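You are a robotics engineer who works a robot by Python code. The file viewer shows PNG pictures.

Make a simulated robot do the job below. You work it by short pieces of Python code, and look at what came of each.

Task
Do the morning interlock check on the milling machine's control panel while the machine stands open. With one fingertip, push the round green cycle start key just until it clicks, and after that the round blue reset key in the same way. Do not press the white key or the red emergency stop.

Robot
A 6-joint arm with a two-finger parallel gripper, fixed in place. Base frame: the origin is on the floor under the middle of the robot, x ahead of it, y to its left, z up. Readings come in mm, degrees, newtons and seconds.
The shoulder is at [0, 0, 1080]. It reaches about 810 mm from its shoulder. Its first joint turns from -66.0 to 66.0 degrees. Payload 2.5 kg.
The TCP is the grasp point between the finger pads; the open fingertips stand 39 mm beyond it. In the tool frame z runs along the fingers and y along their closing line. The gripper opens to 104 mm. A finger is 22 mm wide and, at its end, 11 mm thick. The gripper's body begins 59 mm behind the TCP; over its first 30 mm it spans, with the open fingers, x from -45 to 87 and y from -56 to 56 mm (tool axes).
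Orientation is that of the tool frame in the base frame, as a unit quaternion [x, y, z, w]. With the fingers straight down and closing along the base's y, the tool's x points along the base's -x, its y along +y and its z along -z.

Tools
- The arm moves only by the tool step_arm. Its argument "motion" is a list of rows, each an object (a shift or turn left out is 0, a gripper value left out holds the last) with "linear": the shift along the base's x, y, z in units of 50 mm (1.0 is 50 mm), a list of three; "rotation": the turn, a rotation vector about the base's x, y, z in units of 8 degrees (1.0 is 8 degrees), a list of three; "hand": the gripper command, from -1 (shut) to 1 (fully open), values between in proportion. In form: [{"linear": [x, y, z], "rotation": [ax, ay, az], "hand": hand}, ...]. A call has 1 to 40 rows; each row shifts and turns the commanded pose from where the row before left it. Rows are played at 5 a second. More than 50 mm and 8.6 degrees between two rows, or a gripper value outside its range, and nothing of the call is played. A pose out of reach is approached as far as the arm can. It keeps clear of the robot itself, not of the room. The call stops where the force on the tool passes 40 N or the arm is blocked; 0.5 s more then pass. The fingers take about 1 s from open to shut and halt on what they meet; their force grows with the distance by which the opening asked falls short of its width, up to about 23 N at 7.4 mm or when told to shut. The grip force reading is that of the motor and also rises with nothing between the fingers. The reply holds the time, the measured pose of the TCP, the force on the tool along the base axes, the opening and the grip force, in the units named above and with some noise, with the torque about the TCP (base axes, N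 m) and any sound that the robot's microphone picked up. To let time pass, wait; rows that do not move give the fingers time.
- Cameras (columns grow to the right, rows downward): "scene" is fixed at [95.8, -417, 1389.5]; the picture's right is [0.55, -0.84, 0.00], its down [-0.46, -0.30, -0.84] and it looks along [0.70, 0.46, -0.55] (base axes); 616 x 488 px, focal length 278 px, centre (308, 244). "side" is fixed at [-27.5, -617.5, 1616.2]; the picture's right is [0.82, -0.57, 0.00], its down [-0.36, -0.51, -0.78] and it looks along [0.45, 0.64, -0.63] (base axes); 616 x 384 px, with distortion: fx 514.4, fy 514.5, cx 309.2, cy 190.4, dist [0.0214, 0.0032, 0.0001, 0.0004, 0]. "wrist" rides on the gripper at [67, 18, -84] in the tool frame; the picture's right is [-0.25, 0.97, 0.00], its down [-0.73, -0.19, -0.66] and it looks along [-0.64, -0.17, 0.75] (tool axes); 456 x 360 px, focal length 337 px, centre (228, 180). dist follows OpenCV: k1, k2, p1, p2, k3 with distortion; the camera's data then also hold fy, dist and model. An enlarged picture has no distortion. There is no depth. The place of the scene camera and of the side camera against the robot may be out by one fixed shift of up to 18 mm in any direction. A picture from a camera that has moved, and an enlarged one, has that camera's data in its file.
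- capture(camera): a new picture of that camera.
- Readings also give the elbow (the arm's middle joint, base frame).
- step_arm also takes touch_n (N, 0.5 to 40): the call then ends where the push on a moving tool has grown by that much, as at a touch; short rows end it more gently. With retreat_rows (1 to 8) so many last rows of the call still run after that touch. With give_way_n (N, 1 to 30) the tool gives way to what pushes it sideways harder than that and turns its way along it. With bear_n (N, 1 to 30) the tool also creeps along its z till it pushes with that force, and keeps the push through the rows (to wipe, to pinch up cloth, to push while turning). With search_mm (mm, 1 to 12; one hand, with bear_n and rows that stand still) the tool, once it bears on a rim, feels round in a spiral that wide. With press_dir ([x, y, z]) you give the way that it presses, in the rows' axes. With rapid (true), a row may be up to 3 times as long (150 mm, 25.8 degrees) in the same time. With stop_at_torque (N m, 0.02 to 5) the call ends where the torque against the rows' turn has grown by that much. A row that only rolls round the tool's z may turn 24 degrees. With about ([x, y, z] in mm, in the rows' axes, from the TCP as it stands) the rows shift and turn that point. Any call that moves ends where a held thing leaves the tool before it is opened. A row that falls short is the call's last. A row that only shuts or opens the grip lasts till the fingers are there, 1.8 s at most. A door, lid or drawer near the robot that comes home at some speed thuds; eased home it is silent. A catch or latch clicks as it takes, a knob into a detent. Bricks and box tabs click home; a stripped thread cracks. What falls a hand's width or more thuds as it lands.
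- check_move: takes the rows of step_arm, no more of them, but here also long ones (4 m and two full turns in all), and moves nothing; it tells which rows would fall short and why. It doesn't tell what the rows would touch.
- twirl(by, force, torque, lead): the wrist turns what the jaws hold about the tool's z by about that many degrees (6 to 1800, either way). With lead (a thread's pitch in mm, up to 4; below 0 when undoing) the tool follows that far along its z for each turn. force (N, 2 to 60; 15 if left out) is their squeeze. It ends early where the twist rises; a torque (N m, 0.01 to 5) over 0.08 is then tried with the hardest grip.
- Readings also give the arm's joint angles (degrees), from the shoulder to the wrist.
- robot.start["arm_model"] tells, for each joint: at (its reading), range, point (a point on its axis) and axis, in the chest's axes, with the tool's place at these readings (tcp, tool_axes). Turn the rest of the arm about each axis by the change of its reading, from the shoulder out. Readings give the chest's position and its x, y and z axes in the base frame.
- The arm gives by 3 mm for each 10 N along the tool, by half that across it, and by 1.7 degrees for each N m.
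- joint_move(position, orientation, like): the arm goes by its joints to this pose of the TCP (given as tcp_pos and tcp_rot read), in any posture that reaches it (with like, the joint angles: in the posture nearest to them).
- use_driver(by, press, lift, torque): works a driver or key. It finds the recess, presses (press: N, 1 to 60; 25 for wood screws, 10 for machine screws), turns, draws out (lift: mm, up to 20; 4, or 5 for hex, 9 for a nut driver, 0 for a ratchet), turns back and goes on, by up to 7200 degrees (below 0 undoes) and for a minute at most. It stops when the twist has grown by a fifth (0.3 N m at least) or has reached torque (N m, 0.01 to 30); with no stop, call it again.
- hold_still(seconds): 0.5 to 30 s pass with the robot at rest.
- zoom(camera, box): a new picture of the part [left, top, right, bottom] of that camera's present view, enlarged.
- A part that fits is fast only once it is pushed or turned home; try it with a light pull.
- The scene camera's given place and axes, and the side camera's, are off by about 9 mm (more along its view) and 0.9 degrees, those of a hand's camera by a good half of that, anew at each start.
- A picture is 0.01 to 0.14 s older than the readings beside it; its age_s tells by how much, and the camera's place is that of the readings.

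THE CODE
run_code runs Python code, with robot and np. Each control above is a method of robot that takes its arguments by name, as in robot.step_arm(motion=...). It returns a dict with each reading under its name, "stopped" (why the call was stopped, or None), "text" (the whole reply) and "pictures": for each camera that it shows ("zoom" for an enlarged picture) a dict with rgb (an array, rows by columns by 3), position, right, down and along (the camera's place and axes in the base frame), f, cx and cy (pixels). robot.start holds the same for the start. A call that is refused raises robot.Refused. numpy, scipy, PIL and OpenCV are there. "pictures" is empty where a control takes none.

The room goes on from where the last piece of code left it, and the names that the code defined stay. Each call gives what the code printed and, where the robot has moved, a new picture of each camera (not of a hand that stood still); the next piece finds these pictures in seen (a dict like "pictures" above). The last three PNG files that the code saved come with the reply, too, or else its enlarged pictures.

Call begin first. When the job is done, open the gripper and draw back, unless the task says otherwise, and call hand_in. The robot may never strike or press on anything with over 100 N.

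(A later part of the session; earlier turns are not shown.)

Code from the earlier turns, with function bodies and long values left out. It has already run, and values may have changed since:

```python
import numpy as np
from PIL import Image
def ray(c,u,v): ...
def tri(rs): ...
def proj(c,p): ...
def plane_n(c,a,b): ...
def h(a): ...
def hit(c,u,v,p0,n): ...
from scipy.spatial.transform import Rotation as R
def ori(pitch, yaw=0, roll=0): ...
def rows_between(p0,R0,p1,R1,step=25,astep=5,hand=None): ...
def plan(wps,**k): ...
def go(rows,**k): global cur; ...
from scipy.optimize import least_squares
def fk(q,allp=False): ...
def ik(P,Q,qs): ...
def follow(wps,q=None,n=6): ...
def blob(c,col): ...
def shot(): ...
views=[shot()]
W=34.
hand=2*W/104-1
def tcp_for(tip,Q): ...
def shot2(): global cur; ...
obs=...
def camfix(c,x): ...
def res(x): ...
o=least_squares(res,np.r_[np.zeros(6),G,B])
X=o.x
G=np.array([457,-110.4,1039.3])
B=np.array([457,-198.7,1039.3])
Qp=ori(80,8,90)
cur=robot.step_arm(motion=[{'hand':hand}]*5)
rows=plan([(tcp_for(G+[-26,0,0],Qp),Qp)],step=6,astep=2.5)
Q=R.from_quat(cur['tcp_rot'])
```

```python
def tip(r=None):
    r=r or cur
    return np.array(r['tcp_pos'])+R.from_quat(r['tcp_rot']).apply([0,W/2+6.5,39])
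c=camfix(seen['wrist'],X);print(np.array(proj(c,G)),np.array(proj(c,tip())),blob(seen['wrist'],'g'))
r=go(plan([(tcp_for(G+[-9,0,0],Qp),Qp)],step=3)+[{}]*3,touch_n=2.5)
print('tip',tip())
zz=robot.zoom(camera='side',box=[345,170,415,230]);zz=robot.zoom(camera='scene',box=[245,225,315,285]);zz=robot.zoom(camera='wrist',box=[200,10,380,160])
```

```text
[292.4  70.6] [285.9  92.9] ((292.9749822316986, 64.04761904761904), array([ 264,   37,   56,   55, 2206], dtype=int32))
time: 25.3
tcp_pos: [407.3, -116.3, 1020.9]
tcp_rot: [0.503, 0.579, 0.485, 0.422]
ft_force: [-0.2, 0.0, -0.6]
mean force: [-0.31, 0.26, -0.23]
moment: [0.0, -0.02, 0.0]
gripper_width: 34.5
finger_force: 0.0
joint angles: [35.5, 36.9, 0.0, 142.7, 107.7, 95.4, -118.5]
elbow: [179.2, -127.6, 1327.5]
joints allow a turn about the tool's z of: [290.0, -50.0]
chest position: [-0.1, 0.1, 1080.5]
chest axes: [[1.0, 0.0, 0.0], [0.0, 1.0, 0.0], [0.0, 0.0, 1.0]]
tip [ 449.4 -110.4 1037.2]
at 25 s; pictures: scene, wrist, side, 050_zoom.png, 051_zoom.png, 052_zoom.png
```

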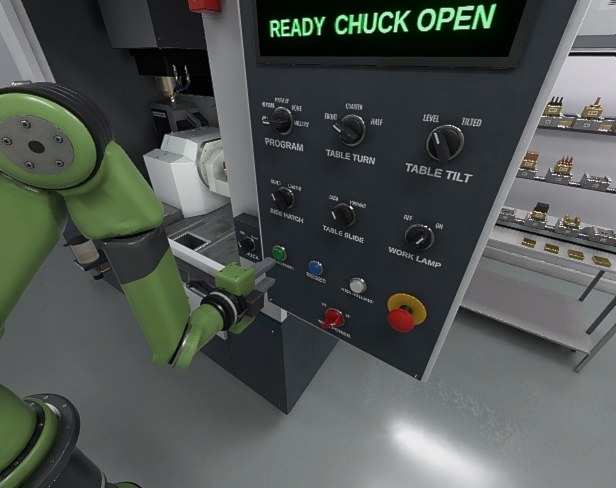

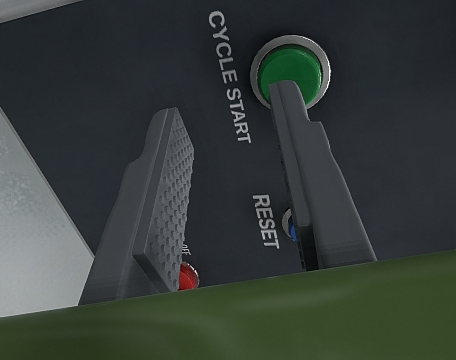

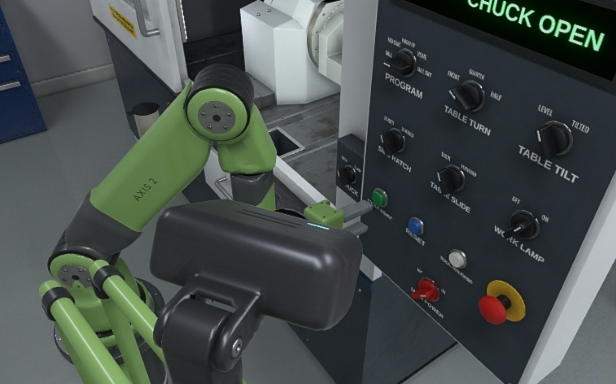

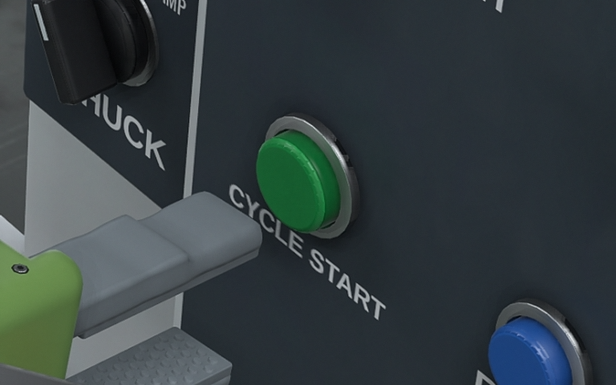

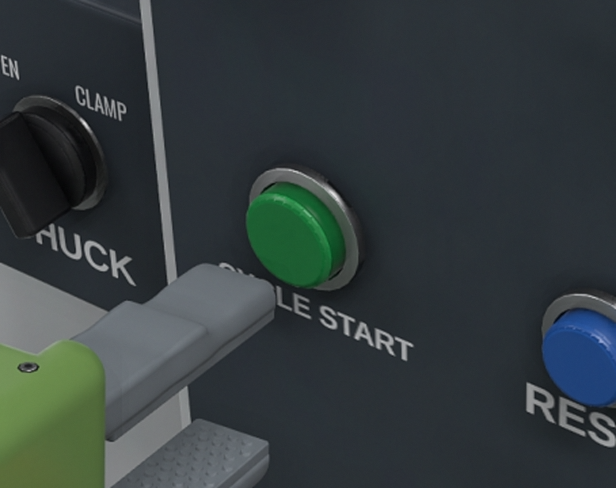

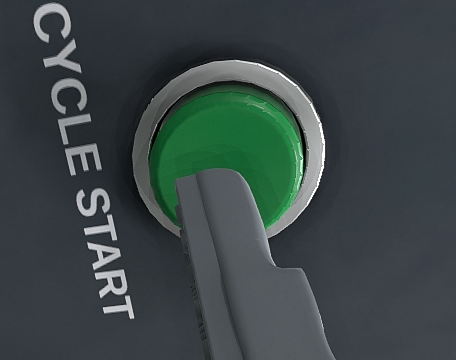

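```python
c=camfix(seen['wrist'],X);Q=R.from_quat(cur['tcp_rot'])
for sg in (1,-1):
  for xx in (-11,0,11):
    p=np.array(cur['tcp_pos'])+Q.apply([xx,sg*17.25,39]);print(sg,xx,np.array(proj(seen['wrist'],p)),np.array(proj(c,p)))
zw=robot.zoom(camera='wrist',box=[130,0,360,190])['pictures']['zoom']
zs=robot.zoom(camera='side',box=[345,170,415,230])['pictures']['zoom'];zc=robot.zoom(camera='scene',box=[245,225,315,285])['pictures']['zoom']
t=tip()
for cc in (zs,zc):
    p0=np.array(proj(cc,t));print(p0,[np.array(proj(cc,t+d))-p0 for d in np.eye(3)*10])
```

```text
1 -11 [273.6 122.7] [272.  116.5]
1 0 [269.   99.7] [267.5  93.6]
1 11 [263.9  74.2] [262.4  68.3]
-1 -11 [195.6 140. ] [195.4 134. ]
-1 0 [187.3 118.8] [187.2 112.8]
-1 11 [178.2  95.4] [178.2  89.5]
[222.5 196.1] [array([ 28.1, -13.5]), array([-23.5, -19.2]), array([  2.6, -28.3])]
[293.  308.7] [array([ 24. , -19.5]), array([-30.4, -12.9]), array([ -2.3, -31.4])]
at 25 s; pictures: 054_zoom.png, 055_zoom.png, 056_zoom.png
```

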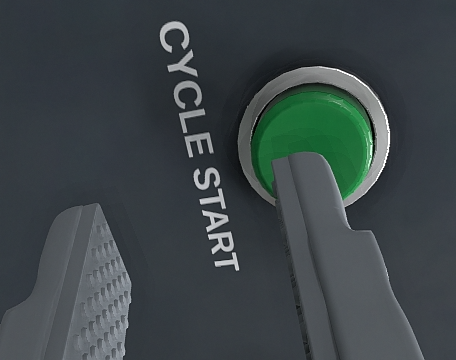

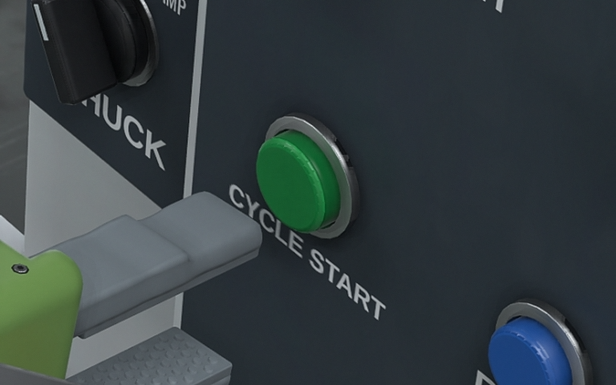

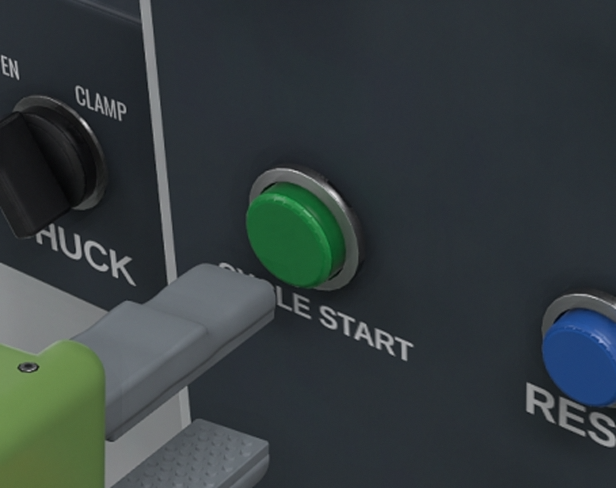

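```python
def tool_pt(c,r,u,v,xx):
    Q=R.from_quat(r['tcp_rot']);P=np.array(r['tcp_pos']);ax=Q.apply([1,0,0])
    return Q.inv().apply(hit(c,u,v,P+ax*xx,ax)-P)
for cc,nm in ((zw,'raw'),(camfix(zw,X),'fix')):
    print(nm,'upper pad corner',tool_pt(cc,cur,273,158,11),'upper outer',tool_pt(cc,cur,320,153,11),'lower pad corner',tool_pt(cc,cur,99,203,11),'lower far corner',tool_pt(cc,cur,131,282,-11))
for cc,nm in ((seen['wrist'],'raw'),(camfix(seen['wrist'],X),'fix')):
    print(nm,'open',tool_pt(cc,cur,355,48,11),tool_pt(cc,cur,105,111,11),tool_pt(cc,cur,126,147,-11))
# key face centre from the close views
print(tri([ray(camfix(zw,X),311,152)]+[ray(camfix(views[i],X),*blob(views[i],'g')[0]) for i in (0,2,3)]))
# relative offset tip->key in the fixed cameras
A=[];b=[]
for cc,tp,kp in ((zs,(235,219),(290,186)),(zc,(243,287),(289,238))):
    p0=np.array(proj(cc,t));J=np.array([np.array(proj(cc,t+d))-p0 for d in np.eye(3)]).T
    A.append(J);b.append(np.array(kp)-tp);print('dx,dz if dy=0',np.linalg.solve(J[:,[0,2]],b[-1]),'dx,dy if dz=0',np.linalg.solve(J[:,[0,1]],b[-1]))
```

```text
raw upper pad corner [11.  18.3 30.5] upper outer [11.  26.9 28. ] lower pad corner [ 11.  -16.6  29.3] lower far corner [-11.  -17.6  32.5]
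fix upper pad corner [11.  18.4 25.2] upper outer [11.  26.8 22.7] lower pad corner [ 11.  -16.1  24.2] lower far corner [-11.  -17.2  27.8]
raw open [11.  51.7 42. ] [ 11.  -50.   41.4] [-11.  -52.3  46.2]
fix open [11.  51.3 36.3] [ 11.  -48.9  36.2] [-11.  -51.5  41.4]
(array([ 460.4, -110.3, 1039.3]), [0.3, 0.3, 0.5, 1.0])
dx,dz if dy=0 [19.2  2.5] dx,dy if dz=0 [21.3  2.2]
dx,dz if dy=0 [19.3  3.5] dx,dy if dz=0 [22.8  3.1]
at 25 s; pictures: none, as the robot has not moved
```

```python
OFF=np.array([0,W/2+6.0,27.])
def tip(r=None):
    r=r or cur
    return np.array(r['tcp_pos'])+R.from_quat(r['tcp_rot']).apply(OFF)
def tcp_for(t,Q): return np.array(t,float)-Q.apply(OFF)
print(tip())
r=go(plan([(tcp_for(G+[-6,0,0.5],Qp),Qp)],step=2)+[{}]*4,touch_n=2.5)
print('tip',tip(), r.keys())
zz=robot.zoom(camera='side',box=[345,170,415,230]);zz=robot.zoom(camera='scene',box=[245,225,315,285]);zz=robot.zoom(camera='wrist',box=[200,10,380,160])
```

```text
[ 437.6 -112.  1038.8]
time: 27.7
tcp_pos: [419.1, -115.8, 1022.5]
tcp_rot: [0.503, 0.579, 0.485, 0.422]
ft_force: [0.5, 0.6, -0.8]
mean force: [-0.17, -0.14, 0.28]
moment: [0.0, 0.02, -0.02]
gripper_width: 34.5
finger_force: 0.1
joint angles: [33.5, 36.9, 0.0, 140.5, 110.3, 93.3, -116.2]
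elbow: [181.4, -121.6, 1328.6]
joints allow a turn about the tool's z of: [280.0, -50.0]
chest position: [-0.1, 0.1, 1080.5]
chest axes: [[1.0, 0.0, 0.0], [0.0, 1.0, 0.0], [0.0, 0.0, 1.0]]
tip [ 449.4 -111.5 1040.4] dict_keys(['stopped', 'text', 'time', 'tcp_pos', 'tcp_rot', 'ft_force', 'mean force', 'moment', 'gripper_width', 'finger_force', 'joint angles', 'elbow', "joints allow a turn about the tool's z of", 'chest position', 'chest axes', 'pictures'])
at 28 s; pictures: scene, wrist, side, 058_zoom.png, 059_zoom.png, 060_zoom.png
```

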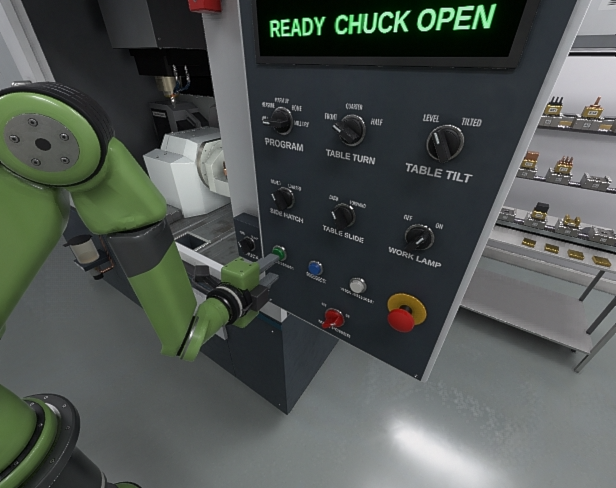

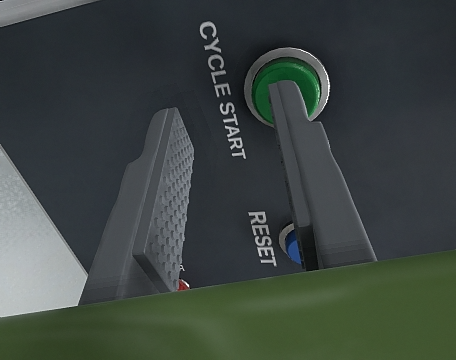

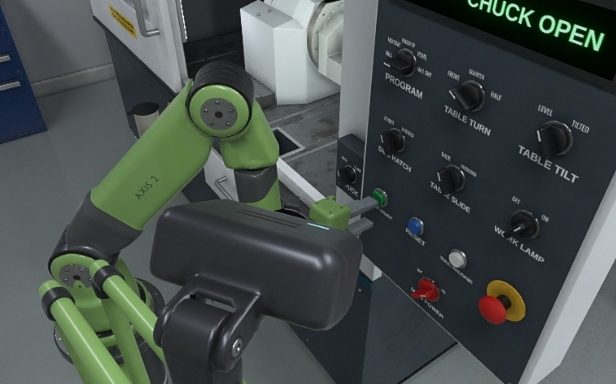

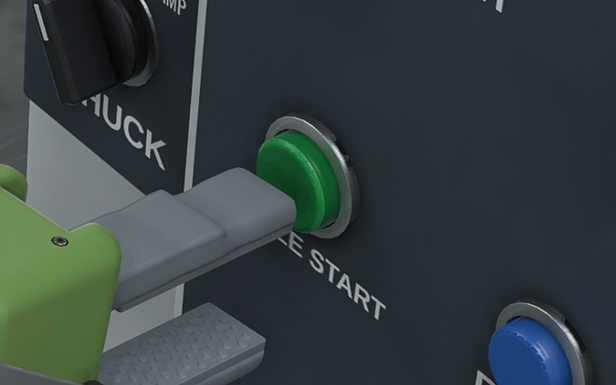

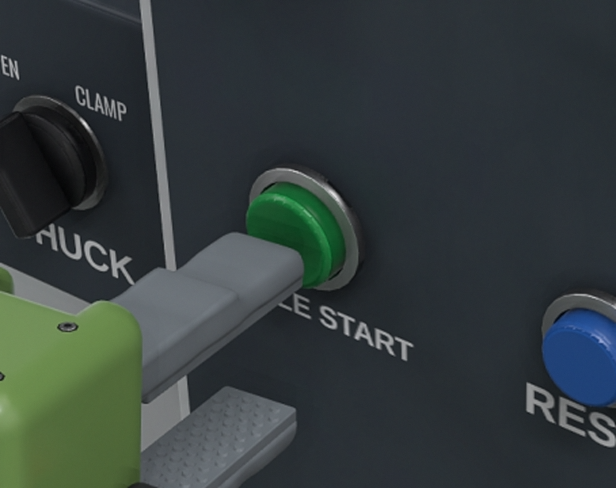

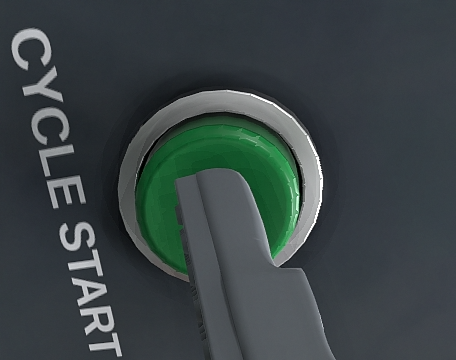

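```python
known={'stopped','text','time','tcp_pos','tcp_rot','ft_force','mean force','moment','gripper_width','finger_force','joint angles','elbow',"joints allow a turn about the tool's z of",'chest position','chest axes','pictures'}
def extra(r): return {k:v for k,v in r.items() if k not in known}
def press(maxd=17,fmax=11):
    global cur
    d=0;f=0;clicked=False
    while d<maxd:
        st=1.0 if f<0.8 else 0.5
        cur=robot.step_arm(motion=[{'linear':[st/50,0,0]},{},{}]);d+=st
        F=np.array(cur.get('mean force',cur['ft_force']));f=-F[0]
        print(round(cur['time'],1),d,tip(),F,cur['gripper_width'],cur['stopped'],extra(cur))
        tx=cur['text'].lower()
        if 'click' in tx or 'sound' in tx or 'hear' in tx:
            clicked=True;print(cur['text']);break
        if np.linalg.norm(F)>fmax or cur['stopped']:break
    cur=robot.step_arm(motion=[{'linear':[-5/50,0,0]}]*4+[{}]*2)
    print('back',cur['text'],tip())
    return clicked
print(press())
```

```text
28.4 1.0 [ 451.  -110.3 1040.4] [ 0.2 -0.5 -0.2] 34.5 None {}
29.1 2.0 [ 452.2 -110.9 1039.6] [-0.5  0.3  0. ] 34.5 None {}
29.8 3.0 [ 454.  -111.3 1042.1] [ 0.1 -0.4 -0.2] 34.5 None {}
30.5 4.0 [ 453.4 -109.8 1039.8] [-0.1  0.2  0.2] 34.5 None {}
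31.2 5.0 [ 456.1 -110.2 1039.6] [-0.3 -0.3  0.5] 34.5 None {}
31.9 6.0 [ 455.6 -110.9 1042.3] [-0.9 -0.5 -0.4] 33.8 None {}
32.6 6.5 [ 456.8 -109.4 1041.4] [-2.1  0.7 -0.6] 33.8 None {}
33.3 7.0 [ 458.2 -110.1 1042.3] [-2.6  1.4 -0.3] 33.8 None {}
34.0 7.5 [ 458.2 -110.1 1042.3] [-2.2  0.9 -0.5] 33.8 None {}
34.7 8.0 [ 458.2 -110.1 1042.3] [-2.3  1.  -0.6] 33.8 None {}
35.4 8.5 [ 457.5 -110.5 1041.1] [-3.   0.6 -0.6] 33.8 None {}
36.1 9.0 [ 458.9 -109.1 1040.6] [-3.7 -0.4  0.8] 33.8 None {'heard': 'click'}
time: 36.1
tcp_pos: [428.7, -113.2, 1022.5]
tcp_rot: [0.503, 0.576, 0.486, 0.424]
ft_force: [-3.1, -1.8, 1.1]
mean force: [-3.67, -0.38, 0.8]
moment: [0.0, -0.1, -0.08]
gripper_width: 33.8
finger_force: 0.0
joint angles: [32.3, 37.2, 0.0, 139.0, 112.0, 92.3, -115.0]
elbow: [184.5, -120.2, 1324.4]
joints allow a turn about the tool's z of: [280.0, -50.0]
chest position: [-0.2, 0.1, 1080.5]
chest axes: [[1.0, 0.0, 0.0001], [0.0, 1.0, 0.0], [-0.0001, 0.0, 1.0]]
heard: click
back time: 37.4
tcp_pos: [408.3, -115.4, 1022.3]
tcp_rot: [0.503, 0.578, 0.485, 0.421]
ft_force: [0.1, -0.7, 0.8]
mean force: [-0.33, -0.16, 0.37]
moment: [0.0, 0.05, -0.02]
gripper_width: 34.5
finger_force: 0.1
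joint angles: [34.9, 36.7, 0.0, 142.4, 108.4, 95.0, -118.0]
elbow: [179.0, -124.8, 1328.8]
joints allow a turn about the tool's z of: [290.0, -50.0]
chest position: [-0.1, 0.1, 1080.5]
chest axes: [[1.0, 0.0, 0.0], [0.0, 1.0, 0.0], [0.0, 0.0, 1.0]] [ 438.6 -111.2 1040.2]
True
at 37 s; pictures: scene, wrist, side
```

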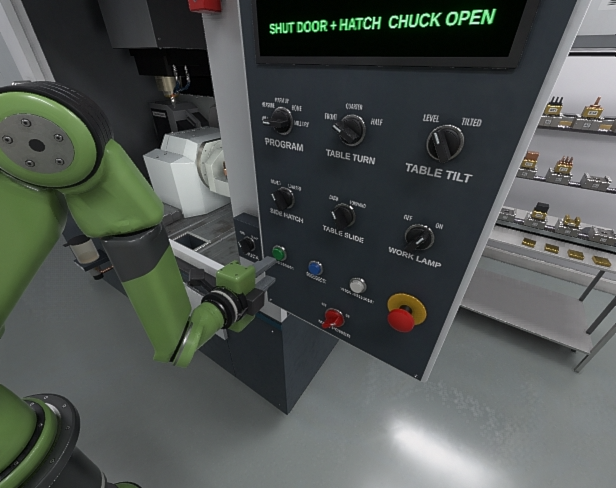

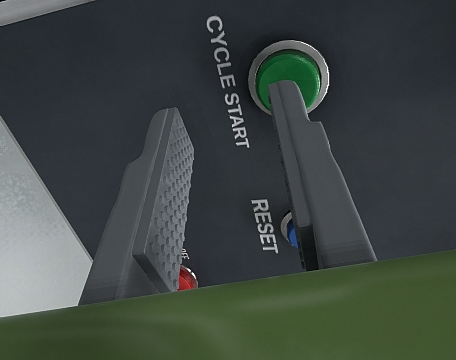

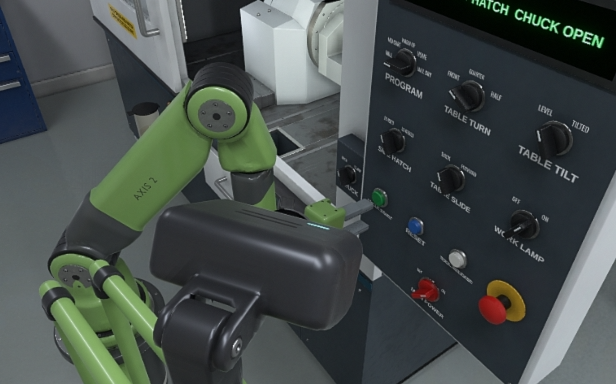

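```python
rows=plan([(tcp_for([434,G[1]-10,1039.5],Qp),Qp),(tcp_for([434,B[1],1039.5],Qp),Qp),(tcp_for([448,B[1],1039.5],Qp),Qp)],step=5)
print(len(rows),robot.check_move(motion=rows)['text'])
r=go(rows+[{}]*4,touch_n=2.5)
print('tip',tip())
zz=robot.zoom(camera='side',box=[380,197,450,257]);zz=robot.zoom(camera='scene',box=[280,240,350,300]);zz=robot.zoom(camera='wrist',box=[200,10,380,160])
```

```text
22 every row is in reach
time: 42.8
tcp_pos: [418.5, -202.6, 1022.7]
tcp_rot: [0.503, 0.578, 0.485, 0.421]
ft_force: [0.3, -0.4, -0.3]
mean force: [0.11, 0.26, -0.11]
moment: [0.01, 0.01, 0.01]
gripper_width: 34.5
finger_force: 0.0
joint angles: [47.0, 39.7, 0.0, 128.2, 97.2, 87.0, -105.1]
elbow: [157.3, -167.9, 1317.7]
joints allow a turn about the tool's z of: [270.0, -60.0]
chest position: [-0.1, 0.1, 1080.5]
chest axes: [[1.0, 0.0, 0.0], [0.0, 1.0, 0.0], [0.0, 0.0, 1.0]]
tip [ 448.8 -198.4 1040.6]
at 43 s; pictures: scene, wrist, side, 078_zoom.png, 079_zoom.png, 080_zoom.png
```

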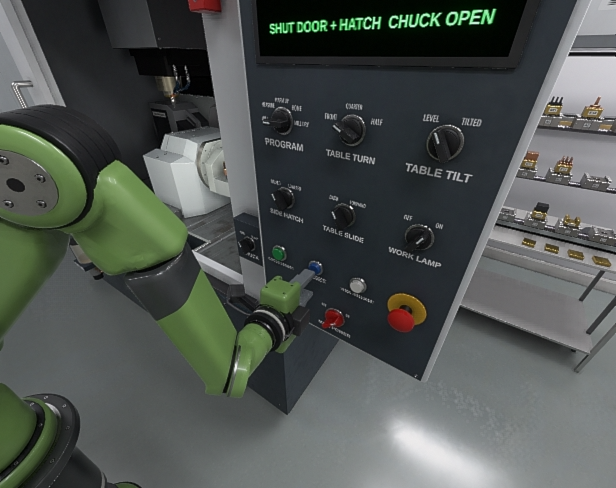

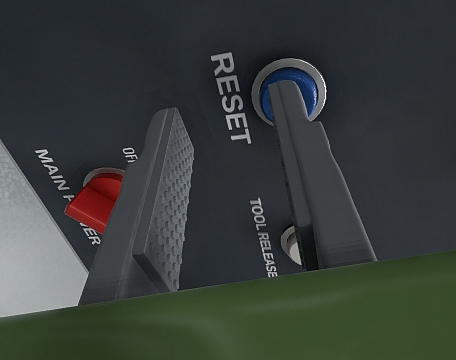

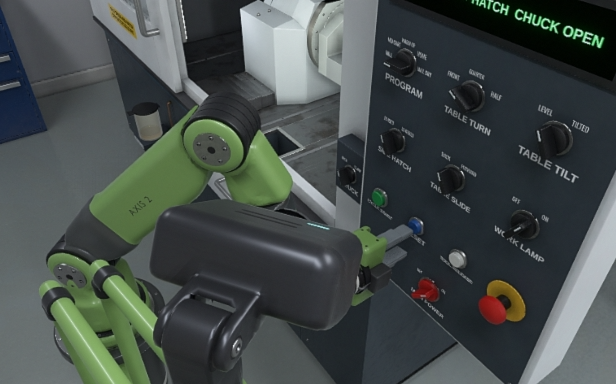

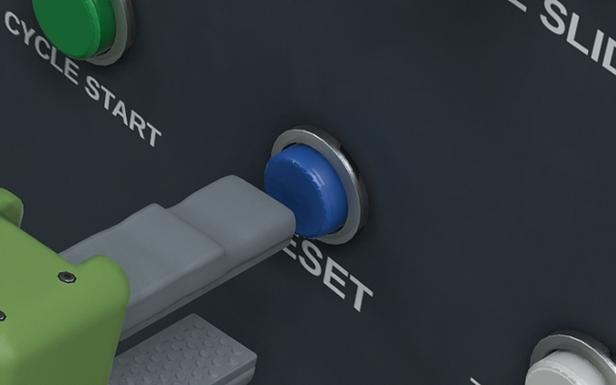

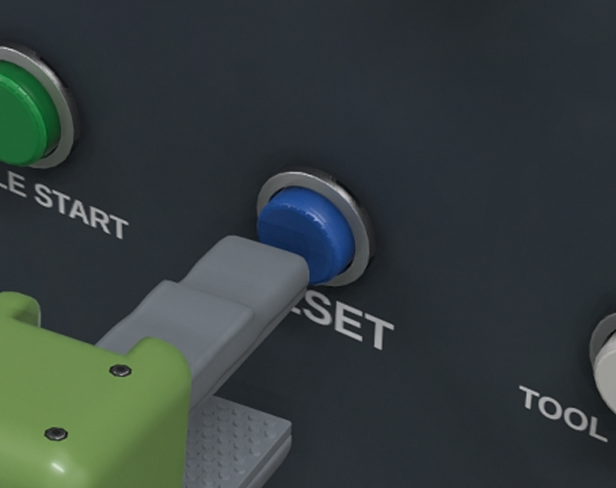

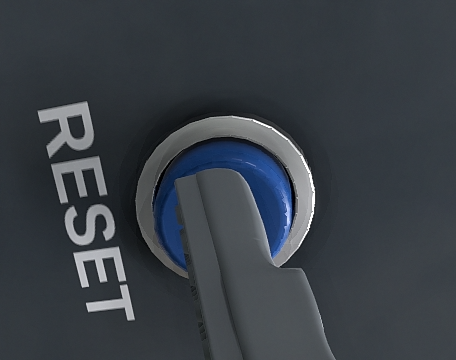

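```python
print(press())
```

```text
43.5 1.0 [ 448.2 -199.4 1040. ] [ 0.3 -0.   0.5] 34.5 None {}
44.2 2.0 [ 450.5 -199.2 1039.6] [0.6 0.1 0.2] 34.5 None {}
44.9 3.0 [ 450.9 -198.9 1040.9] [-0.2 -0.2  0.2] 34.5 None {}
45.6 4.0 [ 453.4 -198.4 1041.1] [-0.6 -0.4  0.1] 34.5 None {}
46.3 5.0 [ 455.  -198.5 1039.4] [ 0.  -0.1 -0.1] 34.5 None {}
47.0 6.0 [ 454.5 -200.3 1039.7] [ 0.1 -0.2  0.2] 34.5 None {}
47.7 7.0 [ 454.3 -197.7 1039.3] [ 0.3 -0.1  0.1] 34.5 None {}
48.4 8.0 [ 455.1 -197.7 1039.3] [-0.6  0.6 -0.2] 34.5 None {}
49.1 9.0 [ 456.9 -198.4 1039.7] [-2.   0.4 -0.8] 33.8 None {}
49.8 9.5 [ 457.1 -199.  1039.9] [-2.3  1.2 -0.6] 33.8 None {}
50.5 10.0 [ 457.  -199.  1039.8] [-2.5  1.1 -0.2] 33.8 None {}
51.2 10.5 [ 457.8 -198.9 1039.8] [-2.6  1.1 -0.3] 33.8 None {}
51.9 11.0 [ 459.  -199.2 1040.3] [-3.5  0.5 -0.7] 33.8 None {'heard': 'click'}
time: 51.9
tcp_pos: [428.7, -203.4, 1022.4]
tcp_rot: [0.503, 0.578, 0.484, 0.422]
ft_force: [-3.0, 0.1, -1.1]
mean force: [-3.55, 0.52, -0.69]
moment: [0.0, -0.07, -0.01]
gripper_width: 33.8
finger_force: 0.0
joint angles: [45.7, 40.2, 0.0, 126.5, 98.7, 86.0, -103.8]
elbow: [160.3, -167.0, 1313.0]
joints allow a turn about the tool's z of: [270.0, -60.0]
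chest position: [-0.2, 0.1, 1080.5]
chest axes: [[1.0, 0.0, 0.0001], [0.0, 1.0, 0.0], [-0.0001, 0.0, 1.0]]
heard: click
back time: 53.3
tcp_pos: [408.7, -202.2, 1021.1]
tcp_rot: [0.503, 0.578, 0.485, 0.421]
ft_force: [0.5, 0.0, -0.5]
mean force: [0.48, -0.52, 0.2]
moment: [-0.01, 0.0, -0.01]
gripper_width: 34.4
finger_force: 0.0
joint angles: [48.4, 39.6, 0.0, 129.2, 95.7, 88.0, -106.1]
elbow: [154.5, -172.1, 1317.5]
joints allow a turn about the tool's z of: [270.0, -60.0]
chest position: [-0.1, 0.1, 1080.5]
chest axes: [[1.0, 0.0, 0.0], [0.0, 1.0, 0.0], [0.0, 0.0, 1.0]] [ 439. -198. 1039.]
True
at 53 s; pictures: scene, wrist, side
```

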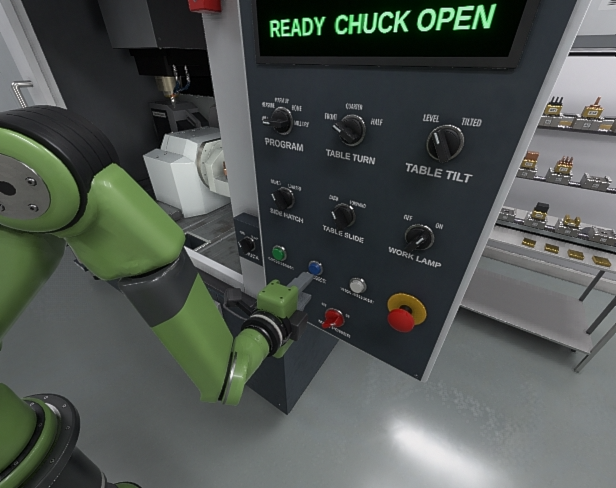

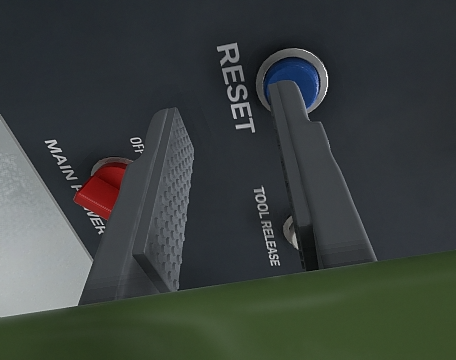

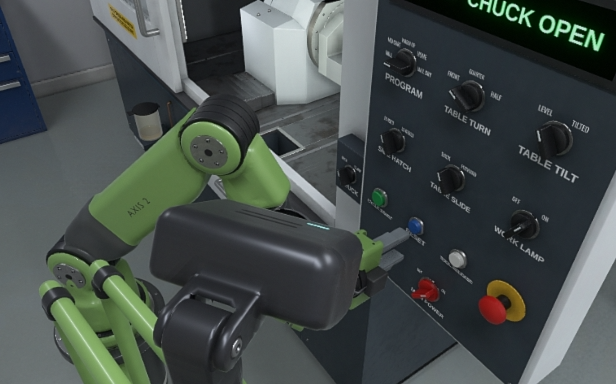

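```python
w1=[([378,-198,1023],Qp),([345,-155,1052],ori(57,6,90))]
w2=[([320,-130,1085],ori(42,0,45)),([300,-60,1150],ori(25))]
print(follow(w1+w2));chk=robot.check_move(motion=plan(w1+w2,step=25,astep=6))['text'];print(chk)
if 'every row' in chk:
    r=go(plan(w1,step=8,astep=3))
    if not r['stopped']:
        r=go(plan(w2,step=12,astep=4))
        r=go([{'hand':1}]*6)
zz=robot.zoom(camera='scene',box=[230,0,540,390]);zz=robot.zoom(camera='side',box=[340,160,540,340])
```

```text
[(array([  52.4,   38. ,    0. ,  134.7,   91.2,   91.2, -110.5]), np.float64(3.25838636569442e-13)), (array([ 45.4,  12.9,   0. , 141. ,  95.9,  51.2, -73.8]), np.float64(5.155252204236252e-13)), (array([ 35.8,  -2.7,   0. , 137.6,  62.6,  28.5, -58.4]), np.float64(1.2063880222242504e-12)), (array([ 15.8, -12. ,   0. , 122.7,  -4.8,  53.1, -34.9]), np.float64(6.796245513105662e-14))]
every row is in reach
time: 56.2
tcp_pos: [346.6, -154.1, 1052.9]
tcp_rot: [0.588, 0.651, 0.356, 0.32]
ft_force: [0.4, 0.3, 0.3]
moment: [0.02, 0.05, 0.03]
gripper_width: 34.4
finger_force: 0.1
joint angles: [45.2, 12.8, 0.0, 140.9, 96.0, 51.3, -73.6]
elbow: [68.3, -70.7, 1394.7]
joints allow a turn about the tool's z of: [240.0, -100.0]
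chest position: [-0.1, 0.1, 1080.5]
chest axes: [[1.0, 0.0, 0.0], [0.0, 1.0, 0.0], [0.0, 0.0, 1.0]]
time: 61.4
tcp_pos: [299.5, -61.0, 1150.3]
tcp_rot: [-0.003, 0.976, 0.001, 0.218]
ft_force: [0.2, -0.2, -0.1]
moment: [0.03, 0.02, -0.01]
gripper_width: 34.4
finger_force: 0.1
joint angles: [16.5, -12.1, 0.0, 122.8, -4.0, 53.2, -36.5]
elbow: [-40.2, 12.3, 1406.1]
joints allow a turn about the tool's z of: [200.0, -130.0]
chest position: [-0.1, 0.1, 1080.5]
chest axes: [[1.0, 0.0, 0.0], [0.0, 1.0, 0.0], [0.0, 0.0, 1.0]]
time: 63.4
tcp_pos: [299.5, -61.0, 1150.2]
tcp_rot: [-0.002, 0.976, 0.001, 0.218]
ft_force: [-0.6, 0.2, -0.1]
mean force: [0.06, -0.1, -0.05]
moment: [0.02, 0.01, -0.02]
gripper_width: 104.2
finger_force: 0.1
joint angles: [16.5, -12.2, 0.0, 122.8, -4.1, 53.2, -36.2]
elbow: [-40.2, 12.3, 1406.1]
joints allow a turn about the tool's z of: [200.0, -130.0]
chest position: [-0.1, 0.1, 1080.5]
chest axes: [[1.0, 0.0, 0.0], [0.0, 1.0, 0.0], [0.0, 0.0, 1.0]]
at 63 s; pictures: scene, wrist, side, 101_zoom.png, 102_zoom.png
```

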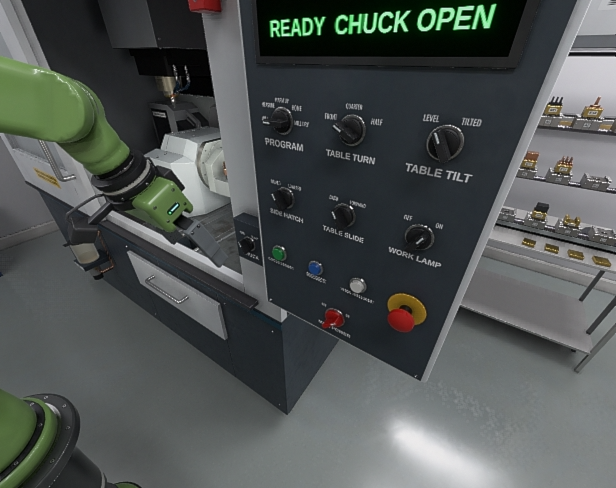

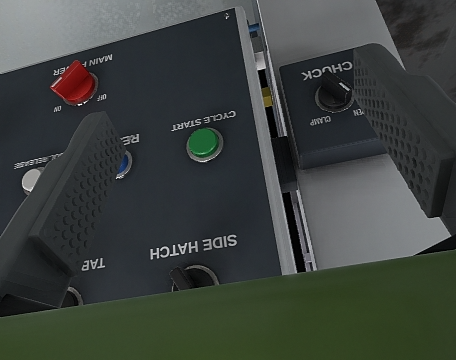

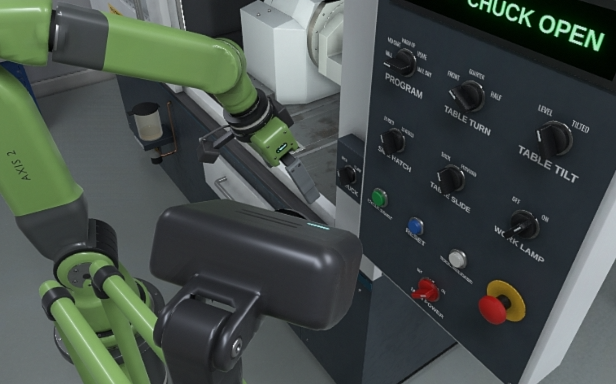

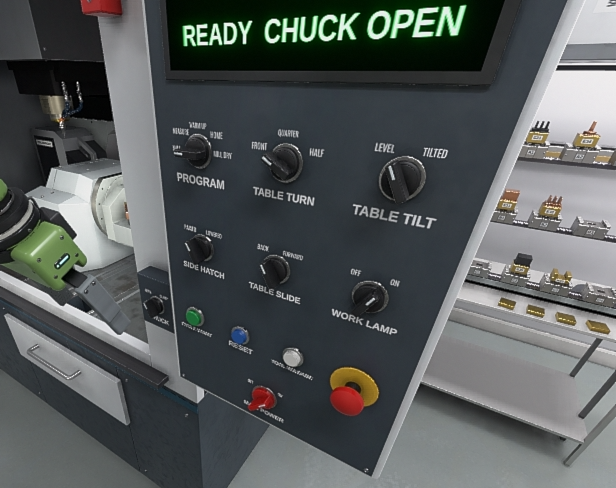

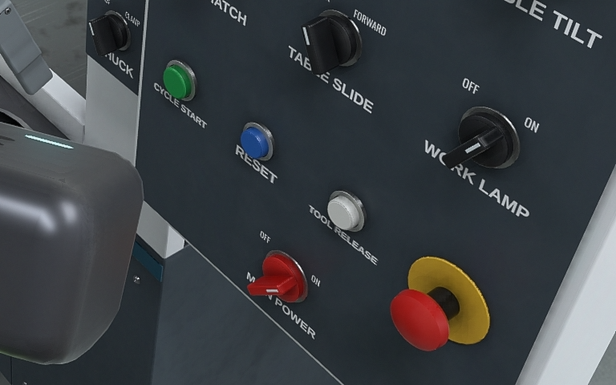

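Request:
hand_in()

```text
Handed in.
```

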